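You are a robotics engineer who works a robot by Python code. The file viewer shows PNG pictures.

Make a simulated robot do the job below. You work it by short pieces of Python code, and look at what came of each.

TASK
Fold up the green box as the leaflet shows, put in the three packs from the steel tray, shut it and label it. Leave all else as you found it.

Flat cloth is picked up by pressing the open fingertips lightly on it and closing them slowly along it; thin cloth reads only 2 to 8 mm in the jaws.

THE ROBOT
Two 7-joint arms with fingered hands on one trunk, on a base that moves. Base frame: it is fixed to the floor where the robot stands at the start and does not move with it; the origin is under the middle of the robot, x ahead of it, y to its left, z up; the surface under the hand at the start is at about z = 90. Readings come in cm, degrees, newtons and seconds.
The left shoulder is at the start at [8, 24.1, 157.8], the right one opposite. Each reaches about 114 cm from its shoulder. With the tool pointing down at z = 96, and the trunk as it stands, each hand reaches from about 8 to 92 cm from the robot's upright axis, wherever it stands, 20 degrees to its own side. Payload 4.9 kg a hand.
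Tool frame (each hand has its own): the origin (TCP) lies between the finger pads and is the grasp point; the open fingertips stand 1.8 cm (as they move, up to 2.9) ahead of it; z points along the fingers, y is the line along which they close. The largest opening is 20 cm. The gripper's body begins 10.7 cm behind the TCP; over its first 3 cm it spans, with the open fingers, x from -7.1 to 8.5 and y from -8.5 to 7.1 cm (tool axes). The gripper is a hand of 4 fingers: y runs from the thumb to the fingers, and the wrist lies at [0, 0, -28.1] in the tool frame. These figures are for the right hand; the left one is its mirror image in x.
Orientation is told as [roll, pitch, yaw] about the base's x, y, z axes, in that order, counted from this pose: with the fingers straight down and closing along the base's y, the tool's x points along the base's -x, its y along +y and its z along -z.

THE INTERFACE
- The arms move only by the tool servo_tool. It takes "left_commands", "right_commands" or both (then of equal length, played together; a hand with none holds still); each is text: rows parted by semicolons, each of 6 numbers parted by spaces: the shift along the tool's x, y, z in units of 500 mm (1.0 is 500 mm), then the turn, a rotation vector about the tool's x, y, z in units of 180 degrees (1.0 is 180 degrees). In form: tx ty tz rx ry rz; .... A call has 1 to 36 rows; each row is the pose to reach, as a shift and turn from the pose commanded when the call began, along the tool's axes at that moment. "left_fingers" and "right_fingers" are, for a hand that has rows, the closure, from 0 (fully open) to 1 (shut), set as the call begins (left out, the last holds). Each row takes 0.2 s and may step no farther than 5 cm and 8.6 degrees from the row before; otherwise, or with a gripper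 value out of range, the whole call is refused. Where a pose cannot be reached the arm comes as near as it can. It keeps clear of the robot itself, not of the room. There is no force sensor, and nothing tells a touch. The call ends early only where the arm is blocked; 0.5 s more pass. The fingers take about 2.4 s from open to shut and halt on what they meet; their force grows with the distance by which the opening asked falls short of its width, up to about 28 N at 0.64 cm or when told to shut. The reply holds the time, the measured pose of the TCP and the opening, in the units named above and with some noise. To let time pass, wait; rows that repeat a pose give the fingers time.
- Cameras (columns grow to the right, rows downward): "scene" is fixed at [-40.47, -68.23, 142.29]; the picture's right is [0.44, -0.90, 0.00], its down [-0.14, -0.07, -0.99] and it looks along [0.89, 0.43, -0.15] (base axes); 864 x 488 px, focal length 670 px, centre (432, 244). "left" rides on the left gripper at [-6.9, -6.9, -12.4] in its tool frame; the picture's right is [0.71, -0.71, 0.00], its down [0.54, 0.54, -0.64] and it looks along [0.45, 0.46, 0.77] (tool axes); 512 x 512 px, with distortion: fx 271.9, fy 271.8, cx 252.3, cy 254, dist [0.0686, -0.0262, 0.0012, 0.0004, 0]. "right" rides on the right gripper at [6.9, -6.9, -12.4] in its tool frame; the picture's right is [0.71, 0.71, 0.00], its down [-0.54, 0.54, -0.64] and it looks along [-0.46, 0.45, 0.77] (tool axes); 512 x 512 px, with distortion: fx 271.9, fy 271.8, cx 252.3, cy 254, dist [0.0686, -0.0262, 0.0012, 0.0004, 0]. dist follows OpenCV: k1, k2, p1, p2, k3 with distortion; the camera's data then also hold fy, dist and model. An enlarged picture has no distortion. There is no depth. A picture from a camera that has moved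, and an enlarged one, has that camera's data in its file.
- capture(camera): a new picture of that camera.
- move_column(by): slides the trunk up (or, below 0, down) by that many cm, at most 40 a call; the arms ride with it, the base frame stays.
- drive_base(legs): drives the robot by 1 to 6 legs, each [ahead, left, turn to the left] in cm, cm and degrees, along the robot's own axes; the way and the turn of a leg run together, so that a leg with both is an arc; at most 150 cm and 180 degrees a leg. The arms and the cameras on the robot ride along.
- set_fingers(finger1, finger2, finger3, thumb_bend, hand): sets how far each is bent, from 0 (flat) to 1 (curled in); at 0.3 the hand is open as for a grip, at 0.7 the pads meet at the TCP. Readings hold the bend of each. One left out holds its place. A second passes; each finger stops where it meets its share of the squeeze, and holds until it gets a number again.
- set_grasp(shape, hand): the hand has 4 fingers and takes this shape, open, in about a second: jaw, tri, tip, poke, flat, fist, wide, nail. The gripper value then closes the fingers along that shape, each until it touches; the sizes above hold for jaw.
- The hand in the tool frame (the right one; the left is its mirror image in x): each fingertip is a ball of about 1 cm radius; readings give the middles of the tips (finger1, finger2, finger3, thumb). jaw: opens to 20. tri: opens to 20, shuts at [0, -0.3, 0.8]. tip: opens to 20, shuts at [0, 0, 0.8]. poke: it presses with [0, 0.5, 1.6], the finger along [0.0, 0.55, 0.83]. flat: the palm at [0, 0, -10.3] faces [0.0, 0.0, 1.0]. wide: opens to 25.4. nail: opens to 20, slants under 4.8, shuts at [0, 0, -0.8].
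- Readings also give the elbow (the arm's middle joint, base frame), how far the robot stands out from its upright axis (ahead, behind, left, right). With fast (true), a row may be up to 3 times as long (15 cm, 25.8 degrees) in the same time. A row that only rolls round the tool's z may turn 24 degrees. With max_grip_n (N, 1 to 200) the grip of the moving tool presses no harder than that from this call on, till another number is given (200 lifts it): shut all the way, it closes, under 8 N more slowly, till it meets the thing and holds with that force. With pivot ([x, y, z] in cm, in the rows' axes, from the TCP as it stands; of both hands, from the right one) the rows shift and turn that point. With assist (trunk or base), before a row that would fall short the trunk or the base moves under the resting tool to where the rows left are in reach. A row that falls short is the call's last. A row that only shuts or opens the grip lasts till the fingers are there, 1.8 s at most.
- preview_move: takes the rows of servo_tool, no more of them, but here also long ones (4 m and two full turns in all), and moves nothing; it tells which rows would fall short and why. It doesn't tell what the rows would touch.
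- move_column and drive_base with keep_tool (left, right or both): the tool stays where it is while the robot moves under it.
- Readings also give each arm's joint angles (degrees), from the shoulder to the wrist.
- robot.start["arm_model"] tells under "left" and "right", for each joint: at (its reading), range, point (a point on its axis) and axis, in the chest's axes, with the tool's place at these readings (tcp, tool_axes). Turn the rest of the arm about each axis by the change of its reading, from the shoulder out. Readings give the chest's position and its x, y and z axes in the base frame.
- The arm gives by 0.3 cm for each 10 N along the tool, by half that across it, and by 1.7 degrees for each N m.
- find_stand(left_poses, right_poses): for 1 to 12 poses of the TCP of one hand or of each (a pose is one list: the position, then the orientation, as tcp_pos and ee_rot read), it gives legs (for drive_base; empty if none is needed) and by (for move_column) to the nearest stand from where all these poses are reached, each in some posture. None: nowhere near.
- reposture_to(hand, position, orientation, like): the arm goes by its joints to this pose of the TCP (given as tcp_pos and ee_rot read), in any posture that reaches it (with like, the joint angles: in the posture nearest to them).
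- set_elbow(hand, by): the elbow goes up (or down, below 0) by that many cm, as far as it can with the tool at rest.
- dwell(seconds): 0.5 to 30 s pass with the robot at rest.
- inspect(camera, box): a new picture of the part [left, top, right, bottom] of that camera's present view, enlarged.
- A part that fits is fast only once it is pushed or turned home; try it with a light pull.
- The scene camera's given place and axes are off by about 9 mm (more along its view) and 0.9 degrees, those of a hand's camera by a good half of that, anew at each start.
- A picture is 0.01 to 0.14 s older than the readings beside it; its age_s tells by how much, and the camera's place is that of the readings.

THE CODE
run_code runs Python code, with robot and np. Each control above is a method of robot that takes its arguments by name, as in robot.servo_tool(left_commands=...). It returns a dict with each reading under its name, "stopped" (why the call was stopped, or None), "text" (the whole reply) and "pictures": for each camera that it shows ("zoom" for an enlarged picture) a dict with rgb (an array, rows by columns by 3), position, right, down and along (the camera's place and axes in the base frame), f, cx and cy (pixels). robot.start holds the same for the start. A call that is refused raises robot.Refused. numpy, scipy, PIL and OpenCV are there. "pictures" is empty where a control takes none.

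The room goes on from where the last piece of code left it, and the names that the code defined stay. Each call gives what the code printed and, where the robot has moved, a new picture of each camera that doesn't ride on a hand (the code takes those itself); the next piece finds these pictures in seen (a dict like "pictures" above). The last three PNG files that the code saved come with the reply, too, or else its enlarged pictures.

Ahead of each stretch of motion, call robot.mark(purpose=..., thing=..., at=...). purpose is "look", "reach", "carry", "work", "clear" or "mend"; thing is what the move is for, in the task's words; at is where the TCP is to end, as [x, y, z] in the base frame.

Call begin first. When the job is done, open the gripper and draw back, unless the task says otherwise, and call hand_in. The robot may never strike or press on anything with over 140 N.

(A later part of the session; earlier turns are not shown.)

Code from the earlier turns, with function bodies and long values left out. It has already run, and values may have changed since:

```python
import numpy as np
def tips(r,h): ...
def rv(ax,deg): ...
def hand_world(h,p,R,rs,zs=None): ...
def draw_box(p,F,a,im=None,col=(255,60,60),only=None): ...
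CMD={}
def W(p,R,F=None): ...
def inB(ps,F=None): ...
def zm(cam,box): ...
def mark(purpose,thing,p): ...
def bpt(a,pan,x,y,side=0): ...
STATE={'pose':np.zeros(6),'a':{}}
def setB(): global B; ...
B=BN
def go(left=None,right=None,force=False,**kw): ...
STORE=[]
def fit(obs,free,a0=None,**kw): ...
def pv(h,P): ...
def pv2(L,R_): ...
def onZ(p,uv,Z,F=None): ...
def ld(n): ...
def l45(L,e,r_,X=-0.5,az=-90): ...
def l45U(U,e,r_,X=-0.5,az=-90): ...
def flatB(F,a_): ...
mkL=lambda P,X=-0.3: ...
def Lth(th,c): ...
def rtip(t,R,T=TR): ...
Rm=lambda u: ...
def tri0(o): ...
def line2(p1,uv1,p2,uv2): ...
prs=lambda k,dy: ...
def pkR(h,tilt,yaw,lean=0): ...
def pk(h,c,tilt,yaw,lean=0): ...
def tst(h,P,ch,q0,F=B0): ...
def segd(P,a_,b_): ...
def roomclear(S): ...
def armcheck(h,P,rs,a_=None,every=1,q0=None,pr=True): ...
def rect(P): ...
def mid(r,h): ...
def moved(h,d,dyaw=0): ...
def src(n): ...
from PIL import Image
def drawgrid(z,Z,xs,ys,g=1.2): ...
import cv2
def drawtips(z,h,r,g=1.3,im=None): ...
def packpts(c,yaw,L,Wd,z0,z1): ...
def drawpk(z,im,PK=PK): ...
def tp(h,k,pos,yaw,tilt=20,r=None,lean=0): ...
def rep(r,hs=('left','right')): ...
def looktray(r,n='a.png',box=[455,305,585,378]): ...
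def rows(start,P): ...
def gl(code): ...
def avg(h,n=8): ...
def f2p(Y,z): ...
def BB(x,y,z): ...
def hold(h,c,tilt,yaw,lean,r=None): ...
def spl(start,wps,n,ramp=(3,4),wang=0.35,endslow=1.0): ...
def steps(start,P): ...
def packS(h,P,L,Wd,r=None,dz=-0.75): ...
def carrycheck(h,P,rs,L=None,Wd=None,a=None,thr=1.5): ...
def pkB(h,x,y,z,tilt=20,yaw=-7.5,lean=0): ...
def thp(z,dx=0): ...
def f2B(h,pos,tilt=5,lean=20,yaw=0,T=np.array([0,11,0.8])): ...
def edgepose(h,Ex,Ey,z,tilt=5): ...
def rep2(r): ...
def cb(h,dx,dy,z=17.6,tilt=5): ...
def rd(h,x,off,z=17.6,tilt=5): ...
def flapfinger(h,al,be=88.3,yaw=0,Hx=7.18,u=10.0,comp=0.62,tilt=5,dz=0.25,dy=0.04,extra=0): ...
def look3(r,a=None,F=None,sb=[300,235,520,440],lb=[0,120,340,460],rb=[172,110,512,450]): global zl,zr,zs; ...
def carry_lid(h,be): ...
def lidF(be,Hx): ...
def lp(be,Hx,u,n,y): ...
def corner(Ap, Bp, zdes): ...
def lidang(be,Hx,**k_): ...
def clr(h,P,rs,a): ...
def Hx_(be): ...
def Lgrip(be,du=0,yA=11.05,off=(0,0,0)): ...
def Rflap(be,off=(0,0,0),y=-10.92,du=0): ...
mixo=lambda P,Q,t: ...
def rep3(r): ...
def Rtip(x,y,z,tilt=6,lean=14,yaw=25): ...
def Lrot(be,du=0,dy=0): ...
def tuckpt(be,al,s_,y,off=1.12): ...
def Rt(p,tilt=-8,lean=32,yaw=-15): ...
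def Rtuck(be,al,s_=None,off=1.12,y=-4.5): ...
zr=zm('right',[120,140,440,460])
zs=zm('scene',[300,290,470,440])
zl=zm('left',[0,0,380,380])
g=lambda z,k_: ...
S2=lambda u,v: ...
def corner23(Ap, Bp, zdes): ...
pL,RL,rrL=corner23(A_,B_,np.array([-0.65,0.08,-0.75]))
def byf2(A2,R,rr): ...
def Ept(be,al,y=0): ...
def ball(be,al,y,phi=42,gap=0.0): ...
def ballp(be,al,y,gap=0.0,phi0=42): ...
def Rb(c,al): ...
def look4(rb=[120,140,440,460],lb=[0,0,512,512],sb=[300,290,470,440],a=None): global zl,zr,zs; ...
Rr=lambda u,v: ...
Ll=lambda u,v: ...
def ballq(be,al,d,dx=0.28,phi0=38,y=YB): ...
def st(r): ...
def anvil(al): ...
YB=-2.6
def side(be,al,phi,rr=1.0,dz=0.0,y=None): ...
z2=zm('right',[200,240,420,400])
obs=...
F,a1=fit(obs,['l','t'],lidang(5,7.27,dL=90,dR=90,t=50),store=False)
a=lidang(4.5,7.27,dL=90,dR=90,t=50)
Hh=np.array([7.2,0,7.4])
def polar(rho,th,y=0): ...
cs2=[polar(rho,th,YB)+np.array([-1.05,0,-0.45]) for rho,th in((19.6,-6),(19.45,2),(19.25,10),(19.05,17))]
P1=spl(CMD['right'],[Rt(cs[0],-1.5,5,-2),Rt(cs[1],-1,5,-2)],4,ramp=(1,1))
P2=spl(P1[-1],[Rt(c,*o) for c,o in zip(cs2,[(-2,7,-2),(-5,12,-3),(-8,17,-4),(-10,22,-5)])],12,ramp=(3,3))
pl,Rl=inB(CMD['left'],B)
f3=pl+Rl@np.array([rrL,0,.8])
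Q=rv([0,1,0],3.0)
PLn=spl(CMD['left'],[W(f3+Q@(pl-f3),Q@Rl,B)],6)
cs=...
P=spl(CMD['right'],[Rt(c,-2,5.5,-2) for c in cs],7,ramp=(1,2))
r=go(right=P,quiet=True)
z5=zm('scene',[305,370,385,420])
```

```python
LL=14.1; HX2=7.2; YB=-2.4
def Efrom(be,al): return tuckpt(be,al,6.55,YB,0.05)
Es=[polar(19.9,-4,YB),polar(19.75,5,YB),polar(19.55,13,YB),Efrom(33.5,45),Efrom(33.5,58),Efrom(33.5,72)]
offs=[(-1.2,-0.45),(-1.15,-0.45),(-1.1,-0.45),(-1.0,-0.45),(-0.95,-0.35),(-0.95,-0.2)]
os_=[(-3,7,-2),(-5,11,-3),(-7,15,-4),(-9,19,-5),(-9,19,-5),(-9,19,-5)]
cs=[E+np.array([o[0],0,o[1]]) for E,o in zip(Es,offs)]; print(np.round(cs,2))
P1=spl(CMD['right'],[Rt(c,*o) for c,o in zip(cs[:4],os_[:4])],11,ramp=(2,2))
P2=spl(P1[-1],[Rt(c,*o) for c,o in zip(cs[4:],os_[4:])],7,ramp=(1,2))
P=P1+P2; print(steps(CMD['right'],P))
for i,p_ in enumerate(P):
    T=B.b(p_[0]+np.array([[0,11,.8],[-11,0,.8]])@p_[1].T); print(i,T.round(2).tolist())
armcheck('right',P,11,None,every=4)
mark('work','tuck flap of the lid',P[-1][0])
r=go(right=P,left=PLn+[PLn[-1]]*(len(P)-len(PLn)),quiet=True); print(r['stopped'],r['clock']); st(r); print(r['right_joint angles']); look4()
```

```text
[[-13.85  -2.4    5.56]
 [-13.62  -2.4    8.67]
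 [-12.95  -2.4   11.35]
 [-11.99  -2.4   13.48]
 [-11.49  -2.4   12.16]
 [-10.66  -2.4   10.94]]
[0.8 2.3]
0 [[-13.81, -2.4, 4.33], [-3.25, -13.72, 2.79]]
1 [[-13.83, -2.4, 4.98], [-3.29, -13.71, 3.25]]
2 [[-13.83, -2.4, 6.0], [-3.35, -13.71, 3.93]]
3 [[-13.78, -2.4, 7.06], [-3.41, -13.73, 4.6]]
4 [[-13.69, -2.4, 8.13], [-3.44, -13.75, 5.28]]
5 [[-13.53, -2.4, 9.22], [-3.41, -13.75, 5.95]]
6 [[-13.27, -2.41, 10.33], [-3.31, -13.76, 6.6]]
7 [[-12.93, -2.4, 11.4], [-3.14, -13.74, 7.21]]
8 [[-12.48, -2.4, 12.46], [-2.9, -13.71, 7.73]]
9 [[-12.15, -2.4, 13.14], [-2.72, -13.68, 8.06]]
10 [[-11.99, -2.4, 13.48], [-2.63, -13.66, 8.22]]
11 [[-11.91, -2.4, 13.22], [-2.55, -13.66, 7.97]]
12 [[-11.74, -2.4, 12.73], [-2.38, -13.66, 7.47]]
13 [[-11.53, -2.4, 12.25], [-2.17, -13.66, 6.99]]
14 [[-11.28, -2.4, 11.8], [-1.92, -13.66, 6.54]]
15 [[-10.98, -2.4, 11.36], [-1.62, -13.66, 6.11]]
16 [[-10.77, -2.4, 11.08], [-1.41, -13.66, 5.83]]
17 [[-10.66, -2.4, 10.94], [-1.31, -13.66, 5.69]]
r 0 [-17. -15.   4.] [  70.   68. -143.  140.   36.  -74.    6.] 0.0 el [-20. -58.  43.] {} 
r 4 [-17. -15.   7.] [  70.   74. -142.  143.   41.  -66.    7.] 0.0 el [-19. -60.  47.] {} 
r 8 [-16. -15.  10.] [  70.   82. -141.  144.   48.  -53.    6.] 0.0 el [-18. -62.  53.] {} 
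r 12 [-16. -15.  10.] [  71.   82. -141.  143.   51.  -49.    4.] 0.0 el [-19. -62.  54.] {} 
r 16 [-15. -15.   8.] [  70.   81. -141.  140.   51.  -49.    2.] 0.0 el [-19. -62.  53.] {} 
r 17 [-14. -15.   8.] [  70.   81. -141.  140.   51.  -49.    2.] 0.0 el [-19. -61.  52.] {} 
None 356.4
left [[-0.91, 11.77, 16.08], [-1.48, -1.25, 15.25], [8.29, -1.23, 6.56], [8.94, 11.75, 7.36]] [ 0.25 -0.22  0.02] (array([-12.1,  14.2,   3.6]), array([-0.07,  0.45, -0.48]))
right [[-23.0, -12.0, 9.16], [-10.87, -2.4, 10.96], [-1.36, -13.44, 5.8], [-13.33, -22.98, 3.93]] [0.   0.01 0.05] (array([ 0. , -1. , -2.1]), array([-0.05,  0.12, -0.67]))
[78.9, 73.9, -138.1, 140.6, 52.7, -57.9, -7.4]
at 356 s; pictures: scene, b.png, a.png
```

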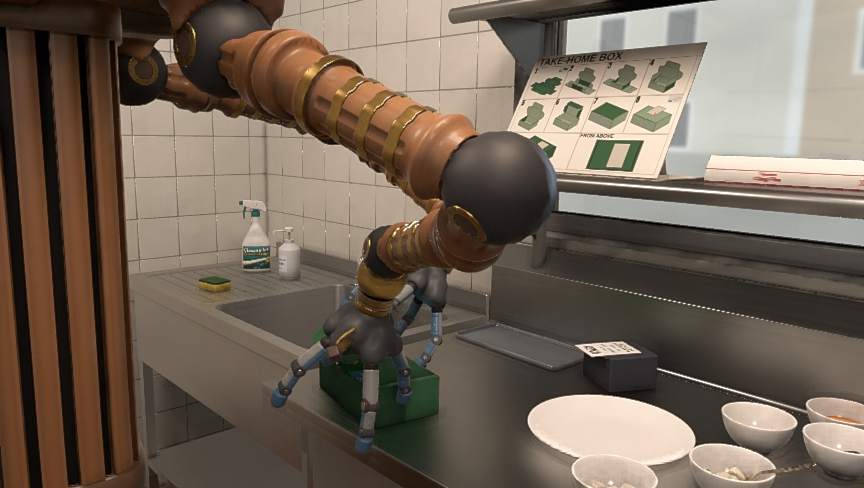

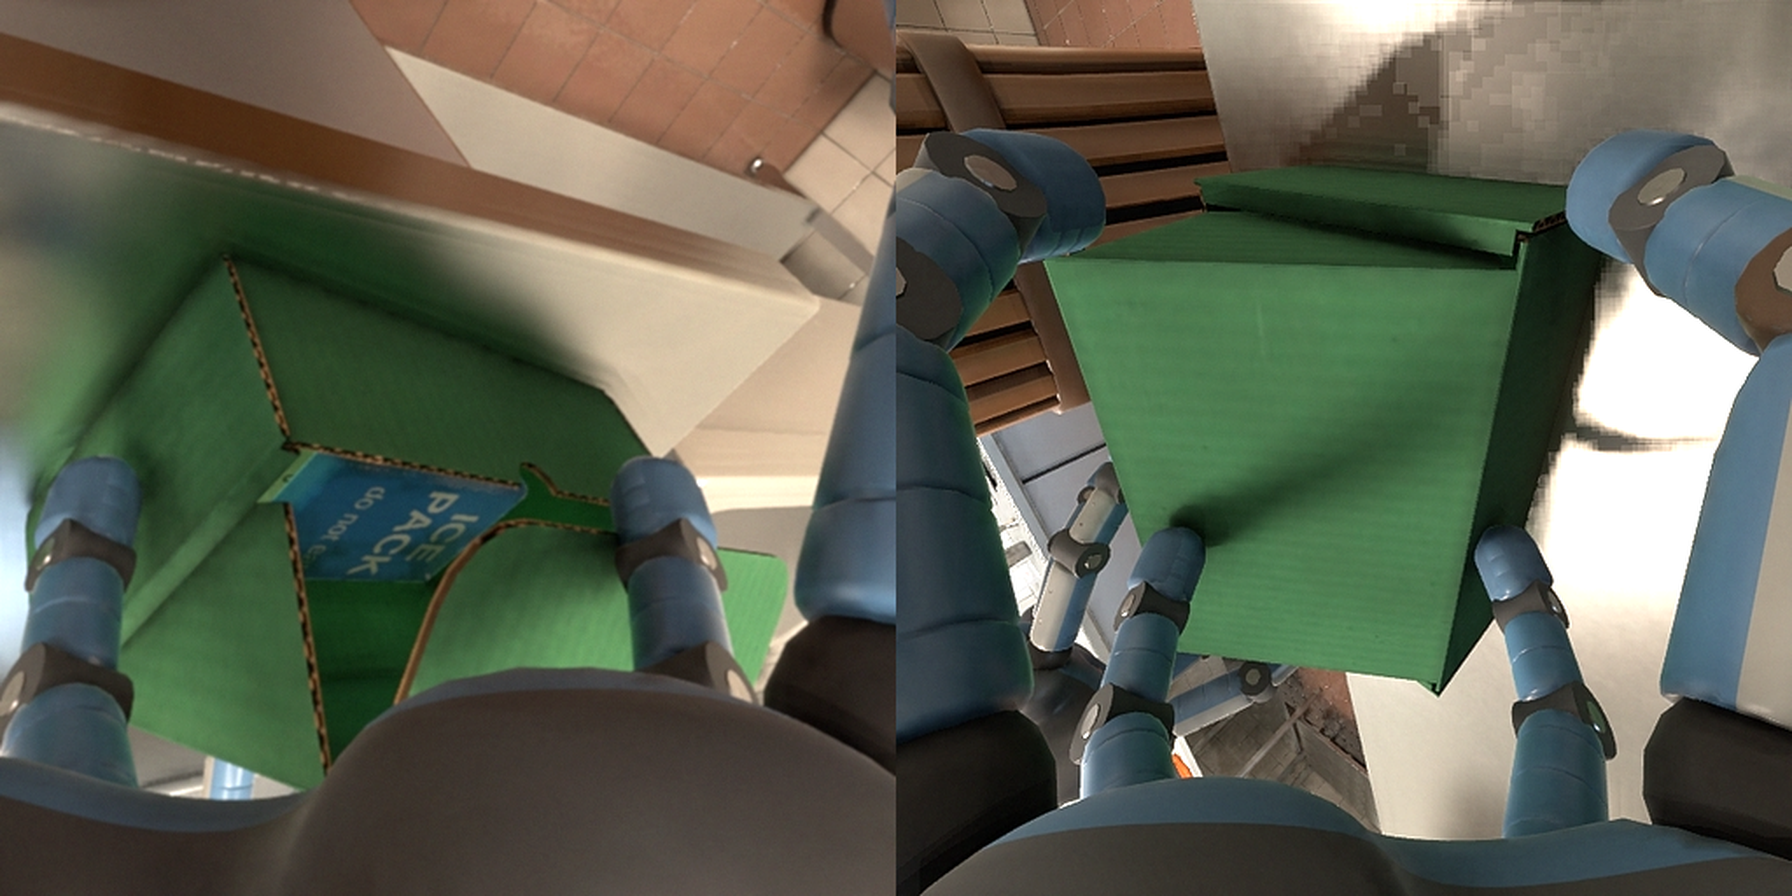

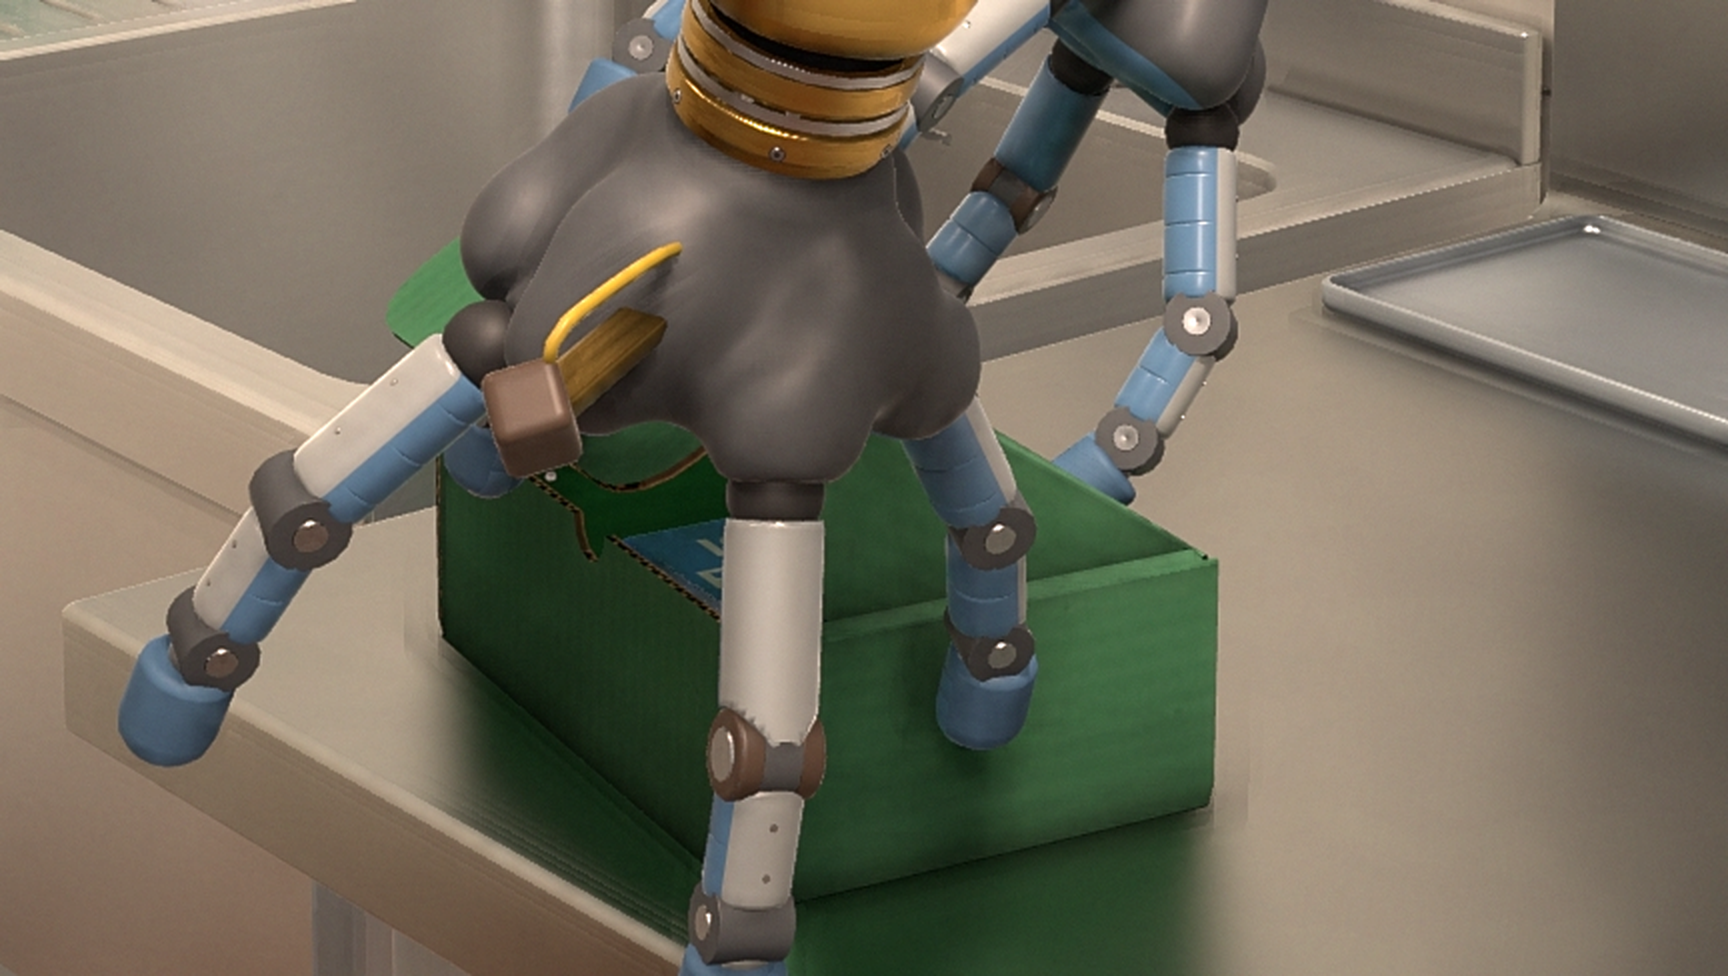

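```python
obs=[(zr,Rr(289,443),'front',-14.5,-11,0),(zr,Rr(226,258),'front',-7.22,-11,0),(zr,Rr(604,389),'front',-7.22,11,0),(zr,Rr(289,503),'dR',25.2,-16.4,0),
(zs,S2(1206,556),'back',14.3,-11,0),(zs,S2(442,635),'front',-7.22,11,0),(zl,Ll(1522,236),'back',14.3,11,0),(zl,Ll(1044,260),'lid',28.1,10.05,0),(zl,Ll(1437,692),'back',14.3,-11,0),
(zr,Rr(515,522),'tuck',34.6,-7.6,0),(zs,S2(612,487),'tuck',34.6,-7.6,0)]
F,a1=fit(obs,['l','t'],lidang(33,7.27,dL=90,dR=92,t=65),store=False); print(180-a1['b']-a1['l'])
F2,a2_=fit(obs[:3],[],lidang(33,7.27,dL=90,dR=92,t=65),store=False)
for h in('left','right'): print(h,np.round(F.b(tips(r,h)),2).tolist())
print(F2.b(tips(r,'right'))[1].round(2))
for z,uv in((zr,Rr(560,526)),(zr,Rr(610,533)),(zr,Rr(740,551)),(zs,S2(400,337)),(zs,S2(580,470))):
    o=F.b(z['position']); P_=onZ(z,uv,11.5,F); d=P_-o; print(np.round(uv),P_.round(2),'dX/dz',(d[0]/d[2]).round(2))
z2=zm('right',[200,240,420,400])
Image.fromarray(draw_box(z2,F,a1,drawtips(z2,'right',r,1.9))).resize((1024,1024),Image.LANCZOS).save('b.png')
```

```text
pose [-1.06 -3.56  0.   -4.8  -0.33 -0.01] {'l': (np.float64(57.5), np.float64(0.7)), 't': (np.float64(65.4), np.float64(1.6))} res mm [1.4 1.1 1.3 1.4 1.  2.8 1.4 3.6 1.  1.4 2.5]
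32.855800297477494
pose [-1.16 -3.79 -0.01 -5.3  -0.04 -0.03] {} res mm [0.5 0.6 0.5]
left [[-0.72, 12.0, 16.08], [-1.57, -1.0, 15.26], [8.16, -1.18, 6.52], [9.08, 11.79, 7.31]]
right [[-23.32, -11.32, 9.29], [-11.0, -1.96, 11.02], [-1.74, -13.19, 5.8], [-13.91, -22.49, 4.0]]
[-10.96  -1.83  10.98]
[320. 301.] [-10.26  -6.24  11.5 ] dX/dz -1.23
[349. 305.] [-10.22  -3.88  11.5 ] dX/dz -1.23
[423. 315.] [-10.09   4.48  11.5 ] dX/dz -1.25
[200. 168.] [-9.55  7.76 11.5 ] dX/dz -1.17
[290. 235.] [-9.81 -5.78 11.5 ] dX/dz -1.16
at 356 s; pictures: b.png
```

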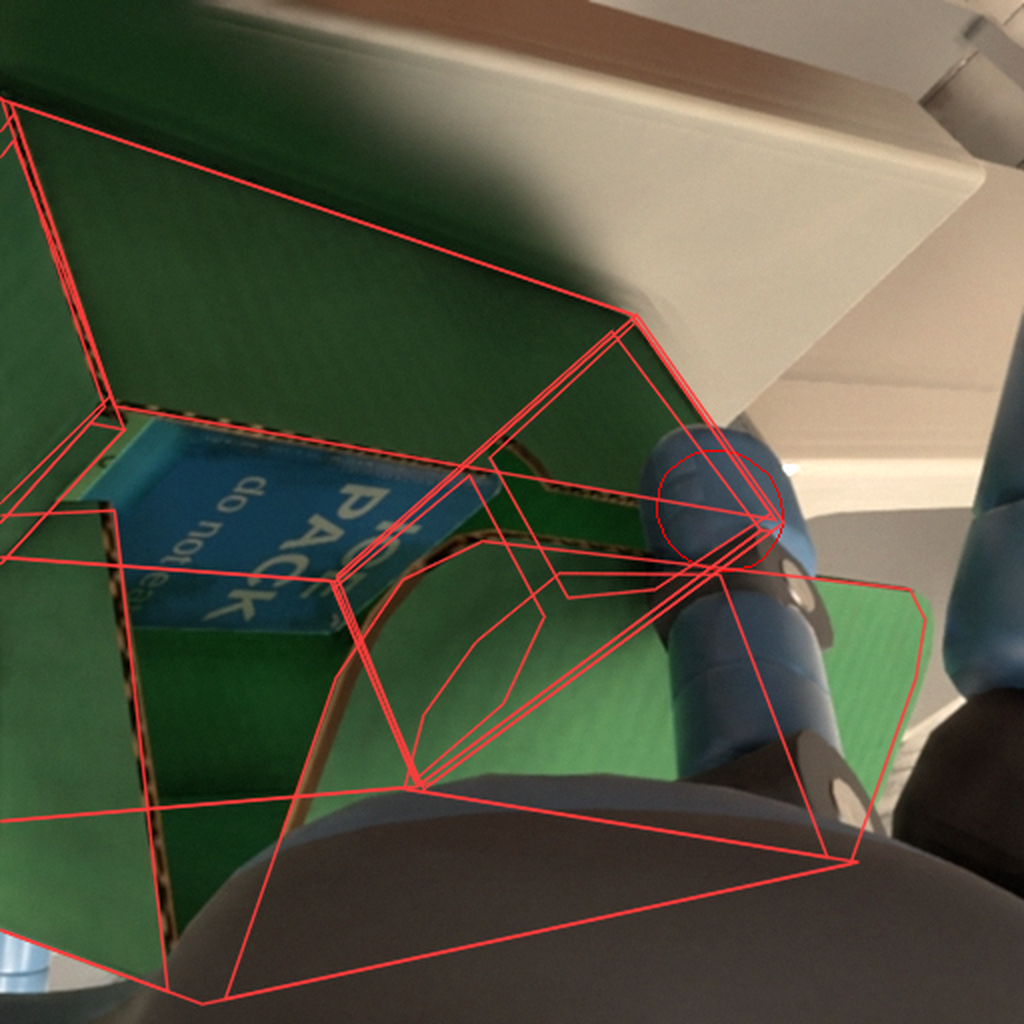

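```python
STATE['pose']=np.array([-1.08,-3.65,0,-5.0,0,0]); setB(); HX2=7.27
cur=B.b(CMD['right'][0]+CMD['right'][1]@np.array([0,11,.8])); print(cur,B.b(tips(r,'right'))[1]); YB=cur[1]
cs=[np.array([-9.85,YB,10.2]),np.array([-8.65,YB,9.6]),np.array([-7.25,YB,9.4])]
P=spl(CMD['right'],[Rt(c,*o) for c,o in zip(cs,[(-8,18,-6),(-5.5,17,-6.5),(-3,16,-7)])],10,ramp=(2,3)); print(steps(CMD['right'],P))
SL=hand_world('left',*CMD['left'],rrL); aa=lidang(33,7.27,dL=90,dR=92,t=106)
S=hand_world('right',*P[-1],11); print((np.linalg.norm(S[:,None,:3]-SL[None,:,:3],axis=2)-S[:,None,3]-SL[None,:,3]).min().round(1),clr('right',P[-1],11,aa))
mark('work','tuck flap of the lid',P[-1][0])
r=go(right=P,quiet=True); print(r['stopped'],r['clock']); st(r); print(r['right_joint angles']); look4()
```

```text
[-10.83  -1.91  10.94] [-11.04  -1.91  10.96]
[0.5 1.1]
4.0 {'front': 0.7, 'tuck': -0.2, 'ebR': 1.4, 'oR': 1.2}
None 358.9
left [[-0.68, 12.23, 16.07], [-1.66, -0.81, 15.36], [7.84, -1.0, 6.46], [9.05, 12.03, 7.07]] [ 0.31 -0.15 -0.  ] (array([-15.8,   9.1,   5.5]), array([ 0.21,  0.03, -0.31]))
right [[-19.64, -11.39, 6.83], [-7.26, -2.0, 9.24], [2.14, -13.79, 5.67], [-9.97, -23.02, 3.27]] [-0.   -0.19 -0.13] (array([ 0. , 13.2,  6.4]), array([ 0.12, -0.01, -0.42]))
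[76.8, 71.9, -136.5, 139.1, 45.8, -61.9, -3.3]
at 359 s; pictures: scene, b.png, a.png
```

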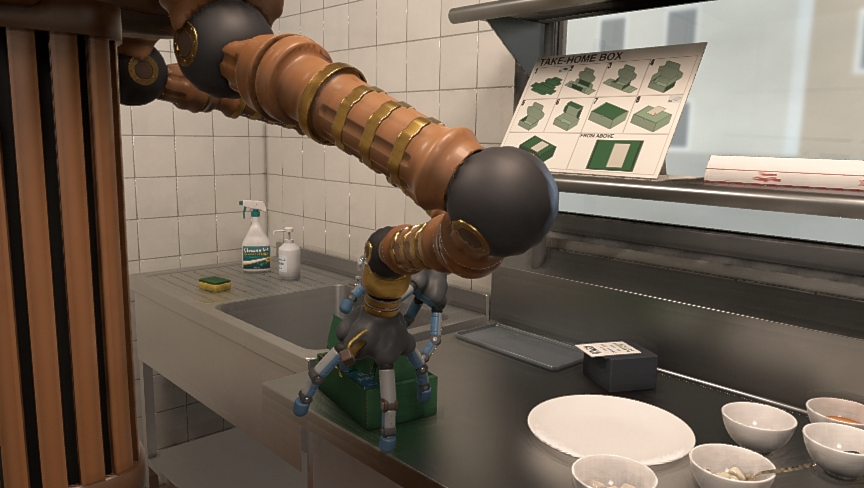

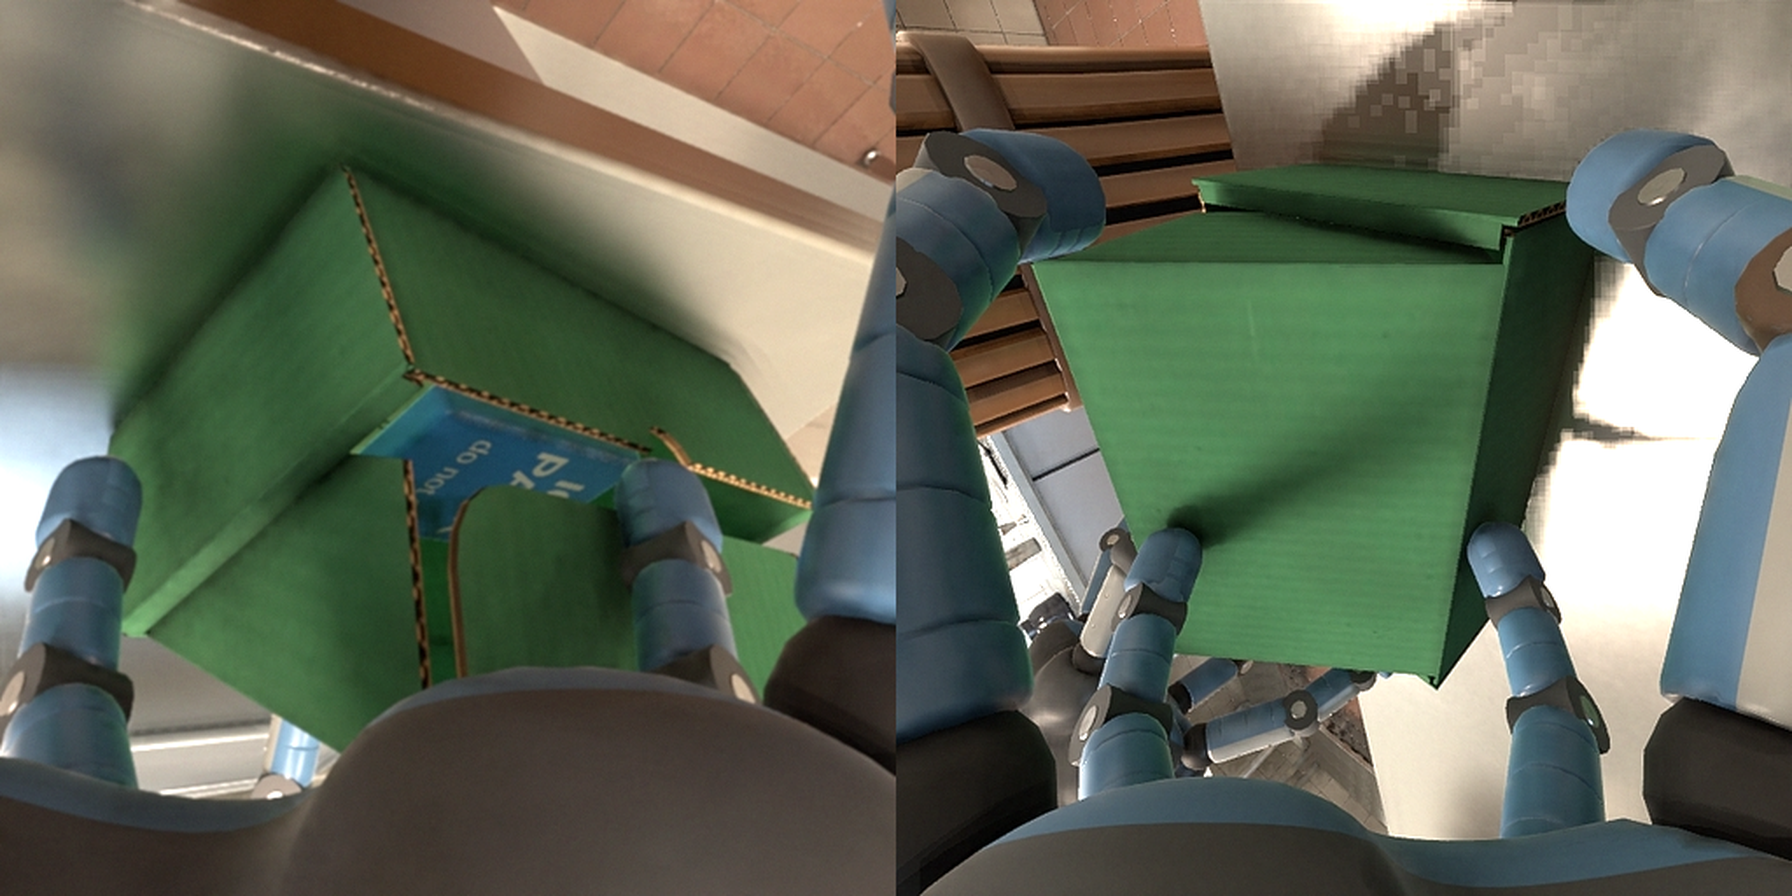

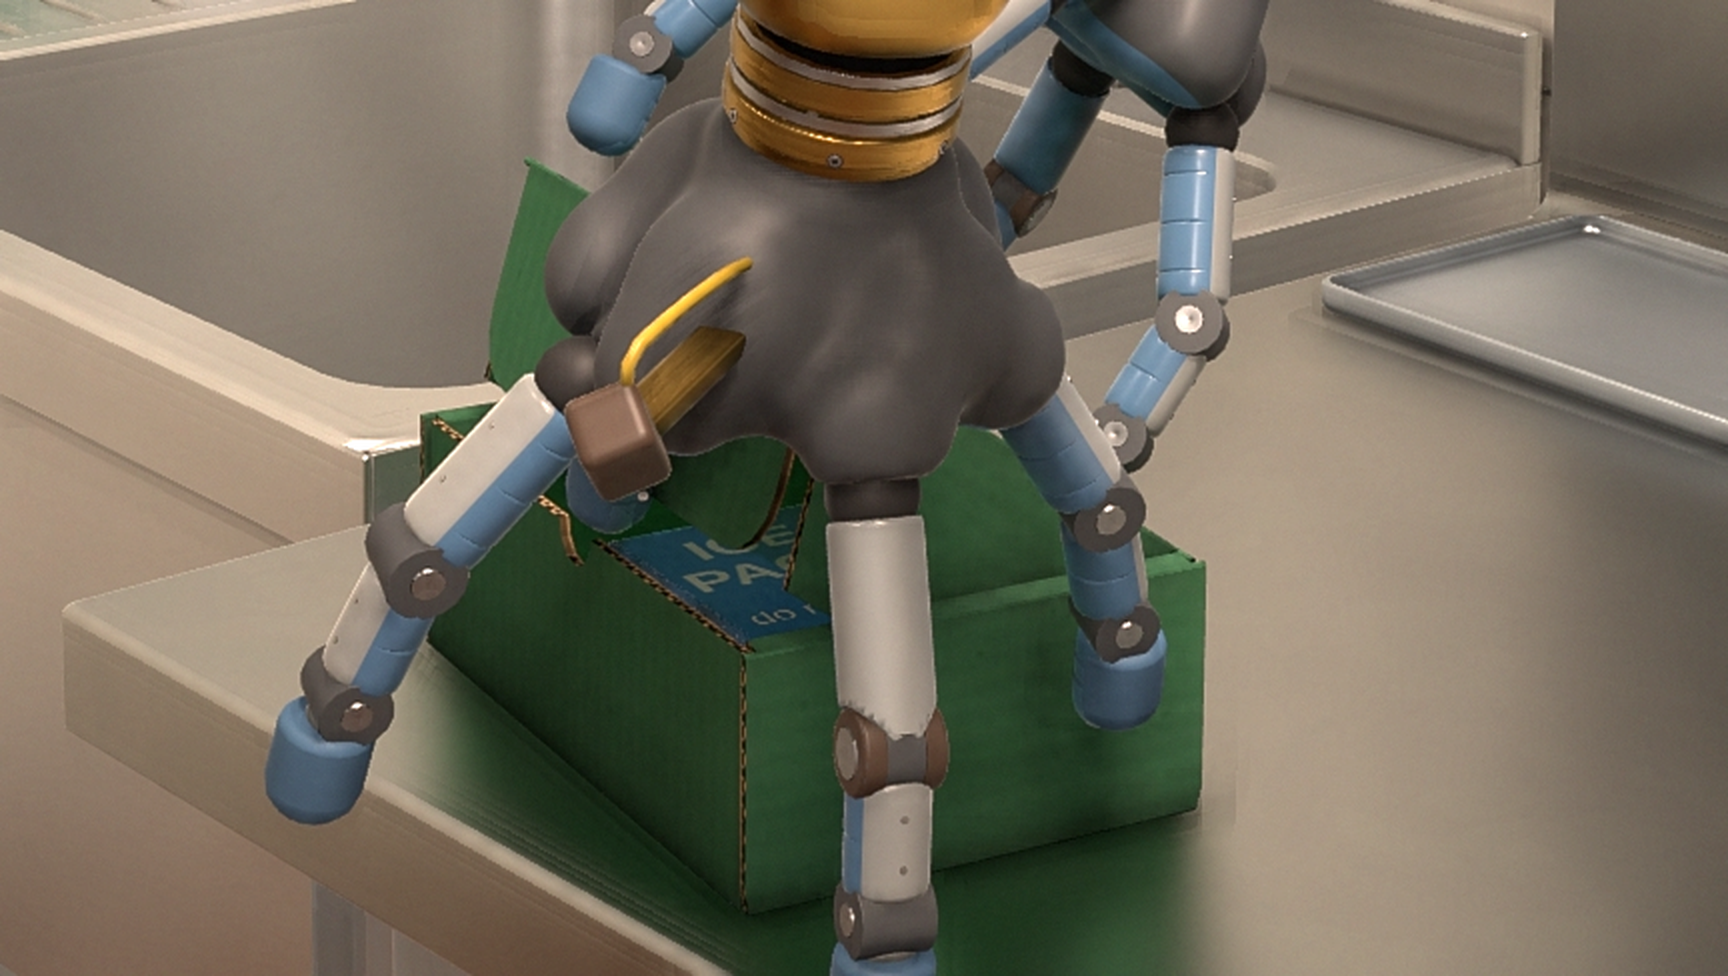

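```python
obs=[(zr,Rr(411,373),'front',-14.5,-11,0),(zr,Rr(345,168),'front',-7.22,-11,0),(zr,Rr(729,359),'front',-7.22,11,0),(zr,Rr(406,461),'dR',25.2,-16.4,0),
(zs,S2(1194,556),'back',14.3,-11,0),(zs,S2(748,648),'front',-14.5,-11,0),(zs,S2(746,910),'front',-7.22,-11,0),(zs,S2(434,419),'front',-14.5,11,0),(zs,S2(526,160),'lid',28.1,10.05,0),(zl,Ll(1508,232),'back',14.3,11,0),(zl,Ll(1033,264),'lid',28.1,10.05,0),(zl,Ll(1436,686),'back',14.3,-11,0),
(zr,Rr(505,485),'tuck',34.6,-7.6,0),(zs,S2(728,548),'tuck',34.6,-7.6,0)]
F,a1=fit(obs,['l','t'],lidang(34,7.27,dL=90,dR=92,t=108),store=False); print(180-a1['b']-a1['l'])
for h in('left','right'): print(h,np.round(F.b(tips(r,h)),2).tolist())
print('edge',bpt(a1,'tuck',34.6,0),'crease',bpt(a1,'lid',28.1,0),'flap',bpt(a1,'dR',25.2,-16.4))
for z,uv in((zr,Rr(560,496)),(zr,Rr(610,508)),(zr,Rr(740,542)),(zs,S2(680,515))):
    o=F.b(z['position']); P_=onZ(z,uv,9.0,F); d=P_-o; print(np.round(uv),P_.round(2),'dX/dz',(d[0]/d[2]).round(2))
for uv in[(650,428),(690,464),(655,452),(640,446)]: print('notch',onZ(zr,Rr(*uv),7.5,F).round(1))
```

```text
pose [-1.54 -3.54 -0.   -4.19 -0.13  0.02] {'l': (np.float64(54.9), np.float64(0.5)), 't': (np.float64(108.0), np.float64(1.2))} res mm [1.3 1.5 2.9 2.1 1.7 2.  0.8 5.9 3.1 1.6 4.9 3.3 2.1 1. ]
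35.47654044388944
left [[-0.0, 12.17, 16.06], [-1.17, -0.86, 15.37], [8.31, -1.19, 6.44], [9.71, 11.83, 7.04]]
right [[-19.32, -11.19, 6.88], [-6.8, -1.97, 9.26], [2.42, -13.89, 5.67], [-9.82, -22.95, 3.31]]
edge [-6.01  0.    9.24] crease [-4.04  0.   15.5 ] flap [-5.37 -9.93  8.58]
[320. 283.] [-6.09 -5.39  9.  ] dX/dz -1.21
[349. 290.] [-6.04 -3.12  9.  ] dX/dz -1.21
[423. 310.] [-5.75  4.74  9.  ] dX/dz -1.25
[340. 258.] [-5.63 -4.14  9.  ] dX/dz -1.22
notch [-8.  -2.7  7.5]
notch [-7.1  0.8  7.5]
notch [-7.2 -1.2  7.5]
notch [-7.2 -2.1  7.5]
at 359 s; pictures: none, as the robot has not moved
```

```python
import os,glob
print(os.getcwd()); fs=sorted(glob.glob('*.png'),key=os.path.getmtime); print(len(fs),fs[:60])
pics=[(k_,v['rgb'].shape) for k_,v in globals().items() if isinstance(v,dict) and 'rgb' in v]; print(pics)
print(len(STORE))
```

```text
/workdir/runs/start0
10 ['leaf.png', 'blank.png', 'hands.png', 'left.png', 'right.png', 'h1.png', 'h2.png', 'c.png', 'b.png', 'a.png']
[('S0', (488, 864, 3)), ('Rz1', (512, 512, 3)), ('Lz1', (512, 512, 3)), ('Sz1', (488, 864, 3)), ('za', (512, 512, 3)), ('zb', (512, 512, 3)), ('s', (488, 864, 3)), ('Sc', (488, 864, 3)), ('z', (488, 864, 3)), ('R1', (512, 512, 3)), ('R2', (512, 512, 3)), ('Sshelf', (488, 864, 3)), ('L3', (512, 512, 3)), ('R3', (512, 512, 3)), ('sc', (488, 864, 3)), ('Z1', (488, 864, 3)), ('Z2', (488, 864, 3)), ('pR', (512, 512, 3)), ('Z3', (488, 864, 3)), ('Z4', (488, 864, 3)), ('z2', (512, 512, 3)), ('z3', (512, 512, 3)), ('zA', (512, 512, 3)), ('zB', (488, 864, 3)), ('zC', (488, 864, 3)), ('zR', (512, 512, 3)), ('zL', (512, 512, 3)), ('zS', (488, 864, 3)), ('zS2', (488, 864, 3)), ('zL2', (512, 512, 3)), ('zR2', (512, 512, 3)), ('zL3', (512, 512, 3)), ('z1', (488, 864, 3)), ('zLb', (512, 512, 3)), ('zq',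 (512, 512, 3)), ('z4', (512, 512, 3)), ('zs', (488, 864, 3)), ('zr', (512, 512, 3)), ('zl', (512, 512, 3)), ('zq0', (512, 512, 3)), ('zs0', (488, 864, 3)), ('zl0', (512, 512, 3)), ('zt', (488, 864, 3)), ('za0', (512, 512, 3)), ('zb0', (512, 512, 3)), ('zb2', (512, 512, 3)), ('pr_', (512, 512, 3)), ('St', (488, 864, 3)), ('Ss', (488, 864, 3)), ('Sl', (488, 864, 3)), ('Su', (488, 864, 3)), ('zu', (512, 512, 3)), ('zs2', (488, 864, 3)), ('zz', (512, 512, 3)), ('zb1', (512, 512, 3)), ('z5', (488, 864, 3))]
39
at 359 s; pictures: none, as the robot has not moved
```

View /workdir/runs/start0/blank.png

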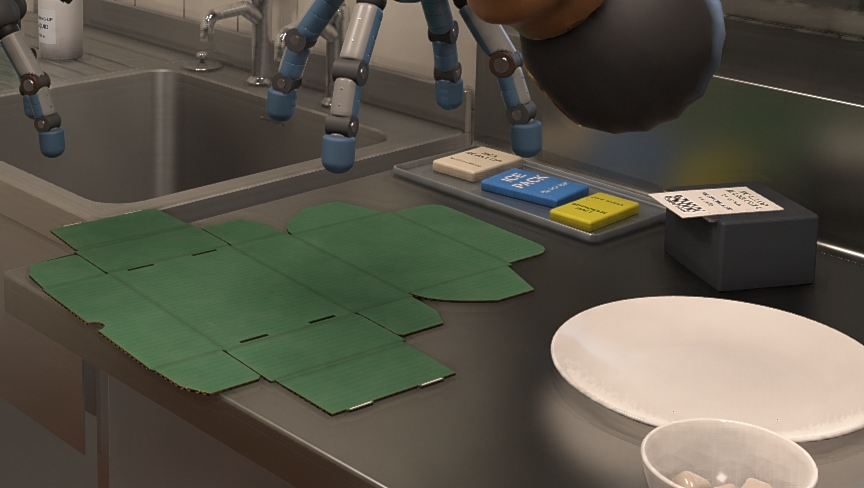

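```python
names=['Rz1','Lz1','za','zb','R1','R2','L3','R3','pR','zA','zR','zL','zL2','zR2','zL3','zLb','zq','zq0','zl0','za0','zb0','zb2','pr_','zu']
ims=[]
for n_ in names:
    im=cv2.resize(g(globals()[n_],1.5),(320,320)).copy(); cv2.putText(im,n_,(5,20),0,0.7,(255,255,0),2); ims.append(im)
Image.fromarray(np.vstack([np.hstack(ims[i:i+6]) for i in range(0,24,6)])).save('c.png')
```

```text
at 359 s; pictures: c.png
```

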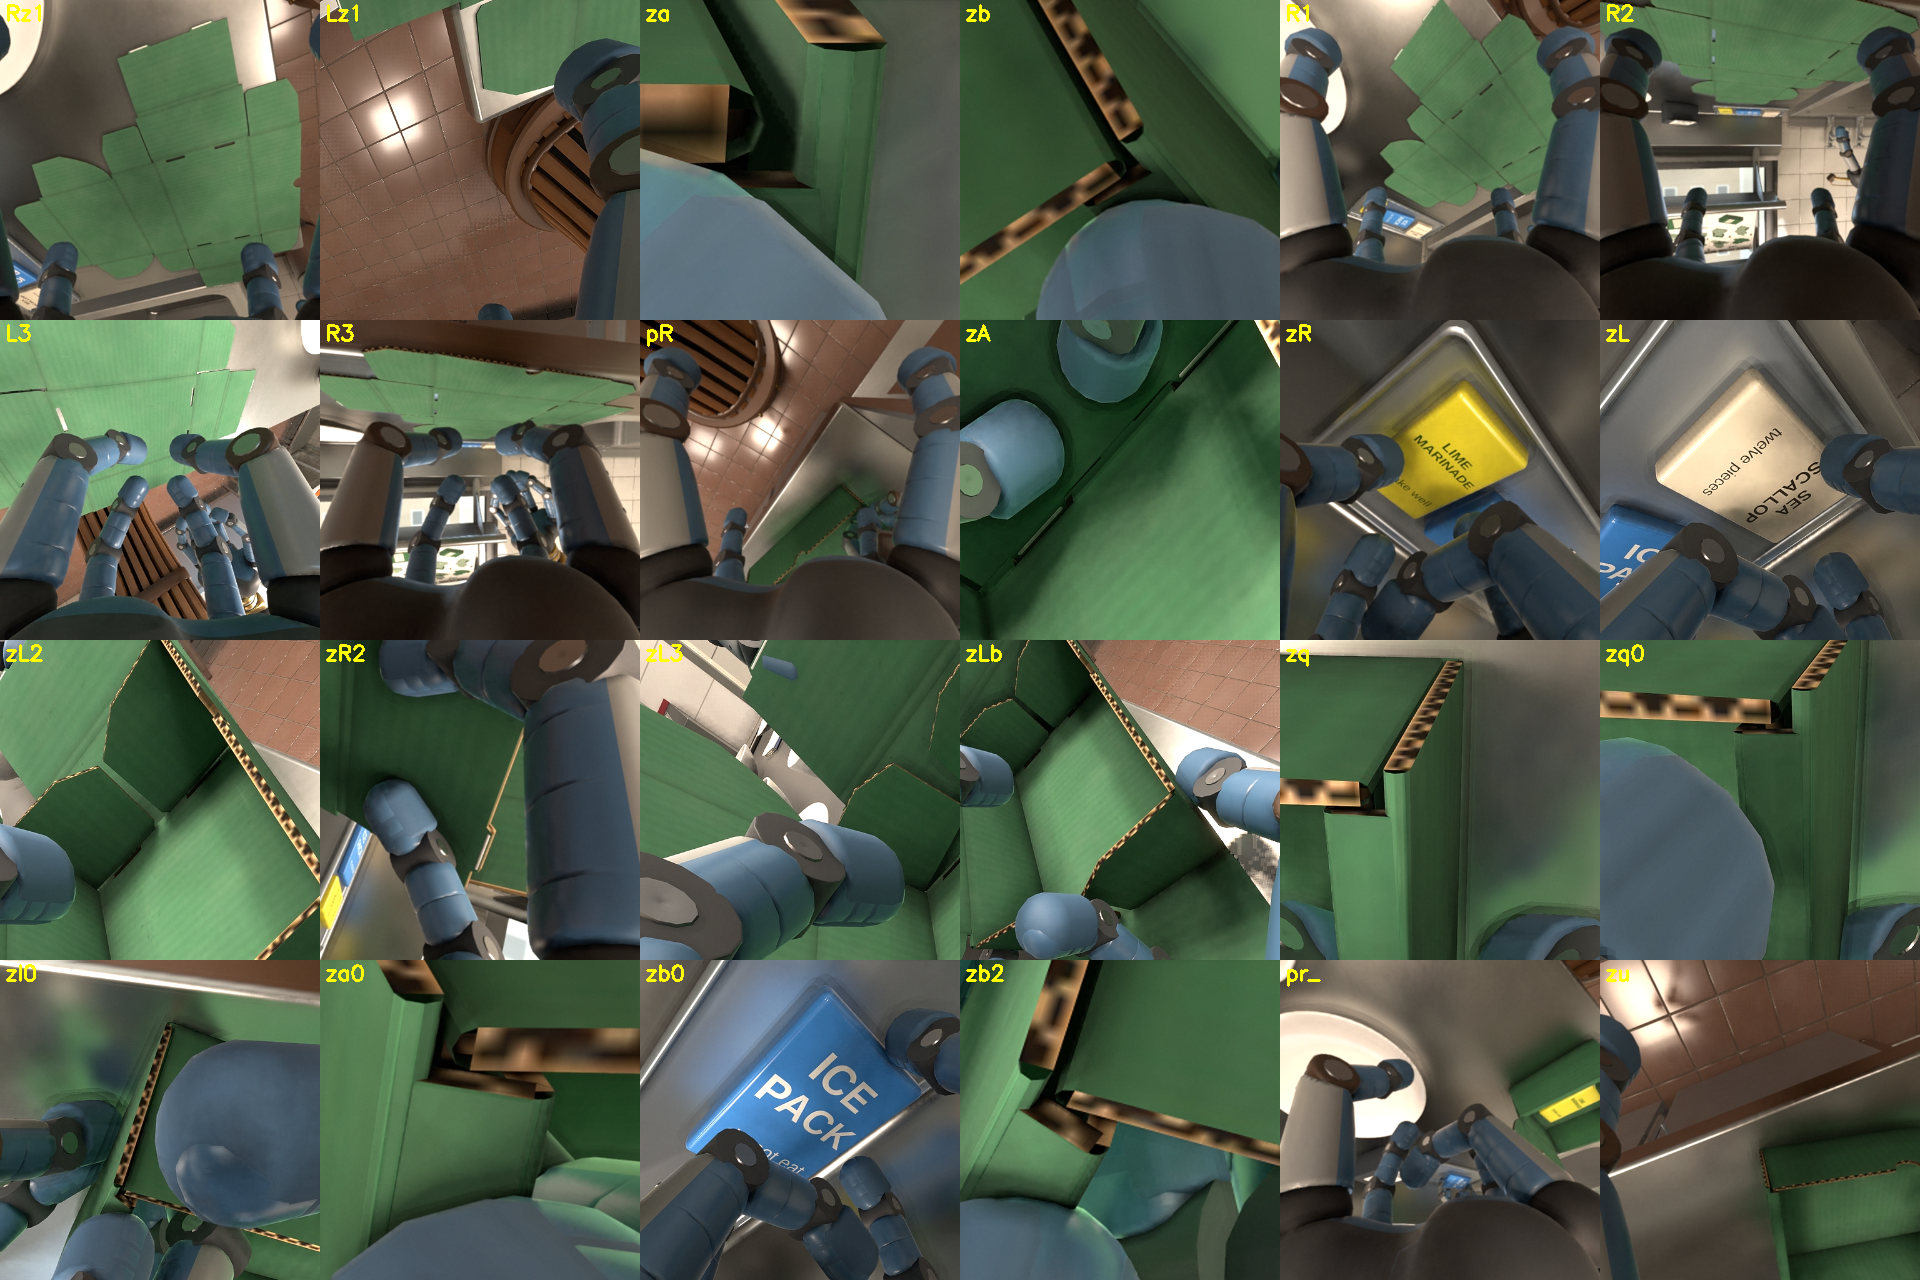

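```python
STATE['pose']=np.array([-1.5,-3.55,0,-4.4,0,0]); setB()
Hh=np.array([7.27,0,7.4]); pl0,Rl0=inB(CMD['left'],B)
def Lrot(d,dx=0.0):
    Q=rv([0,1,0],-d); return W(Hh+Q@(pl0-Hh)+np.array([dx,0,0]),Q@Rl0,B)
cur=B.b(CMD['right'][0]+CMD['right'][1]@np.array([0,11,.8])); print(cur); YB=cur[1]
ds=[0.6,1.8,3.4,5.2,7,8.8,10.6,12.4,14.2,16,17.8,19.4,20.5,21]
xs=[-6.85,-6.9,-7.0,-7.1,-7.2,-7.25,-7.3,-7.45,-7.75,-8.2,-8.8,-9.4,-9.9,-10.1]
zs_=[9.35,9.25,9.15,9.1,9.1,9.1,9.1,9.1,9.15,9.25,9.45,9.7,9.95,10.05]
PL=[Lrot(d) for d in ds]
PR=[Rt((x,YB,z),-3+min(i,7)*0.5,16,-7.5) for i,(x,z) in enumerate(zip(xs,zs_))]
print(steps(CMD['left'],PL),steps(CMD['right'],PR))
for i in range(0,14,2):
    SL=hand_world('left',*PL[i],rrL); S=hand_world('right',*PR[i],11)
    print(i,B.b(PL[i][0]+np.array([[0,rrL,.8],[rrL,0,.8]])@PL[i][1].T).round(2).tolist(),(np.linalg.norm(S[:,None,:3]-SL[None,:,:3],axis=2)-S[:,None,3]-SL[None,:,3]).min().round(1),clr('right',PR[i],11,lidang(35-ds[i],7.27,dL=90,dR=90,t=105)))
print(pv2(PL,PR))
mark('work','lid of the green box',PL[-1][0])
r=go(left=PL,right=PR,quiet=True); print(r['stopped'],r['clock']); st(r); look4()
```

```text
[-6.84 -1.9   9.4 ]
[0.2 1.8] [0.6 0.5]
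0 [[-1.68, -0.65, 15.2], [8.07, -1.07, 6.41]] 3.9 {'front': 0.6, 'lid': 1.3, 'tuck': -0.8, 'ebR': 1.5, 'oR': 1.2}
2 [[-2.05, -0.65, 14.75], [8.11, -1.07, 6.45]] 3.7 {'front': 0.4, 'lid': 1.2, 'tuck': -0.6, 'ebR': 1.5, 'oR': 1.2}
4 [[-2.5, -0.65, 14.15], [8.17, -1.07, 6.5]] 3.4 {'front': 0.4, 'lid': 1.0, 'tuck': -0.2, 'oR': 1.3}
6 [[-2.9, -0.65, 13.53], [8.23, -1.07, 6.56]] 3.0 {'front': 0.4, 'lid': 0.7, 'tuck': -0.1, 'oR': 1.3}
8 [[-3.27, -0.65, 12.88], [8.28, -1.07, 6.62]] 2.9 {'front': 0.5, 'lid': 0.8, 'tuck': 0.4, 'oR': 1.3, 'sR': 1.5}
10 [[-3.59, -0.65, 12.2], [8.32, -1.07, 6.69]] 3.4 {'front': 1.3, 'tuck': 1.4, 'oR': 1.3, 'sR': 1.4}
12 [[-3.8, -0.65, 11.69], [8.36, -1.07, 6.74]] 4.1 {'oR': 1.3, 'sR': 1.3}
every row is in reach
None 362.2
left [[-2.92, 12.12, 12.81], [-3.71, -0.9, 11.69], [8.35, -1.23, 6.77], [9.25, 11.74, 7.92]] [ 0.07 -0.21  0.01] (array([-4.3, 13.6,  1.1]), array([ 0.12, -0.15, -0.1 ]))
right [[-22.32, -10.99, 6.95], [-10.12, -1.89, 10.01], [-0.56, -13.81, 7.02], [-12.69, -22.81, 3.96]] [ 0.07 -0.   -0.04] (array([-4.5,  0.4,  1.4]), array([-0.08, -0.17, -0.06]))
at 362 s; pictures: scene, b.png, a.png
```

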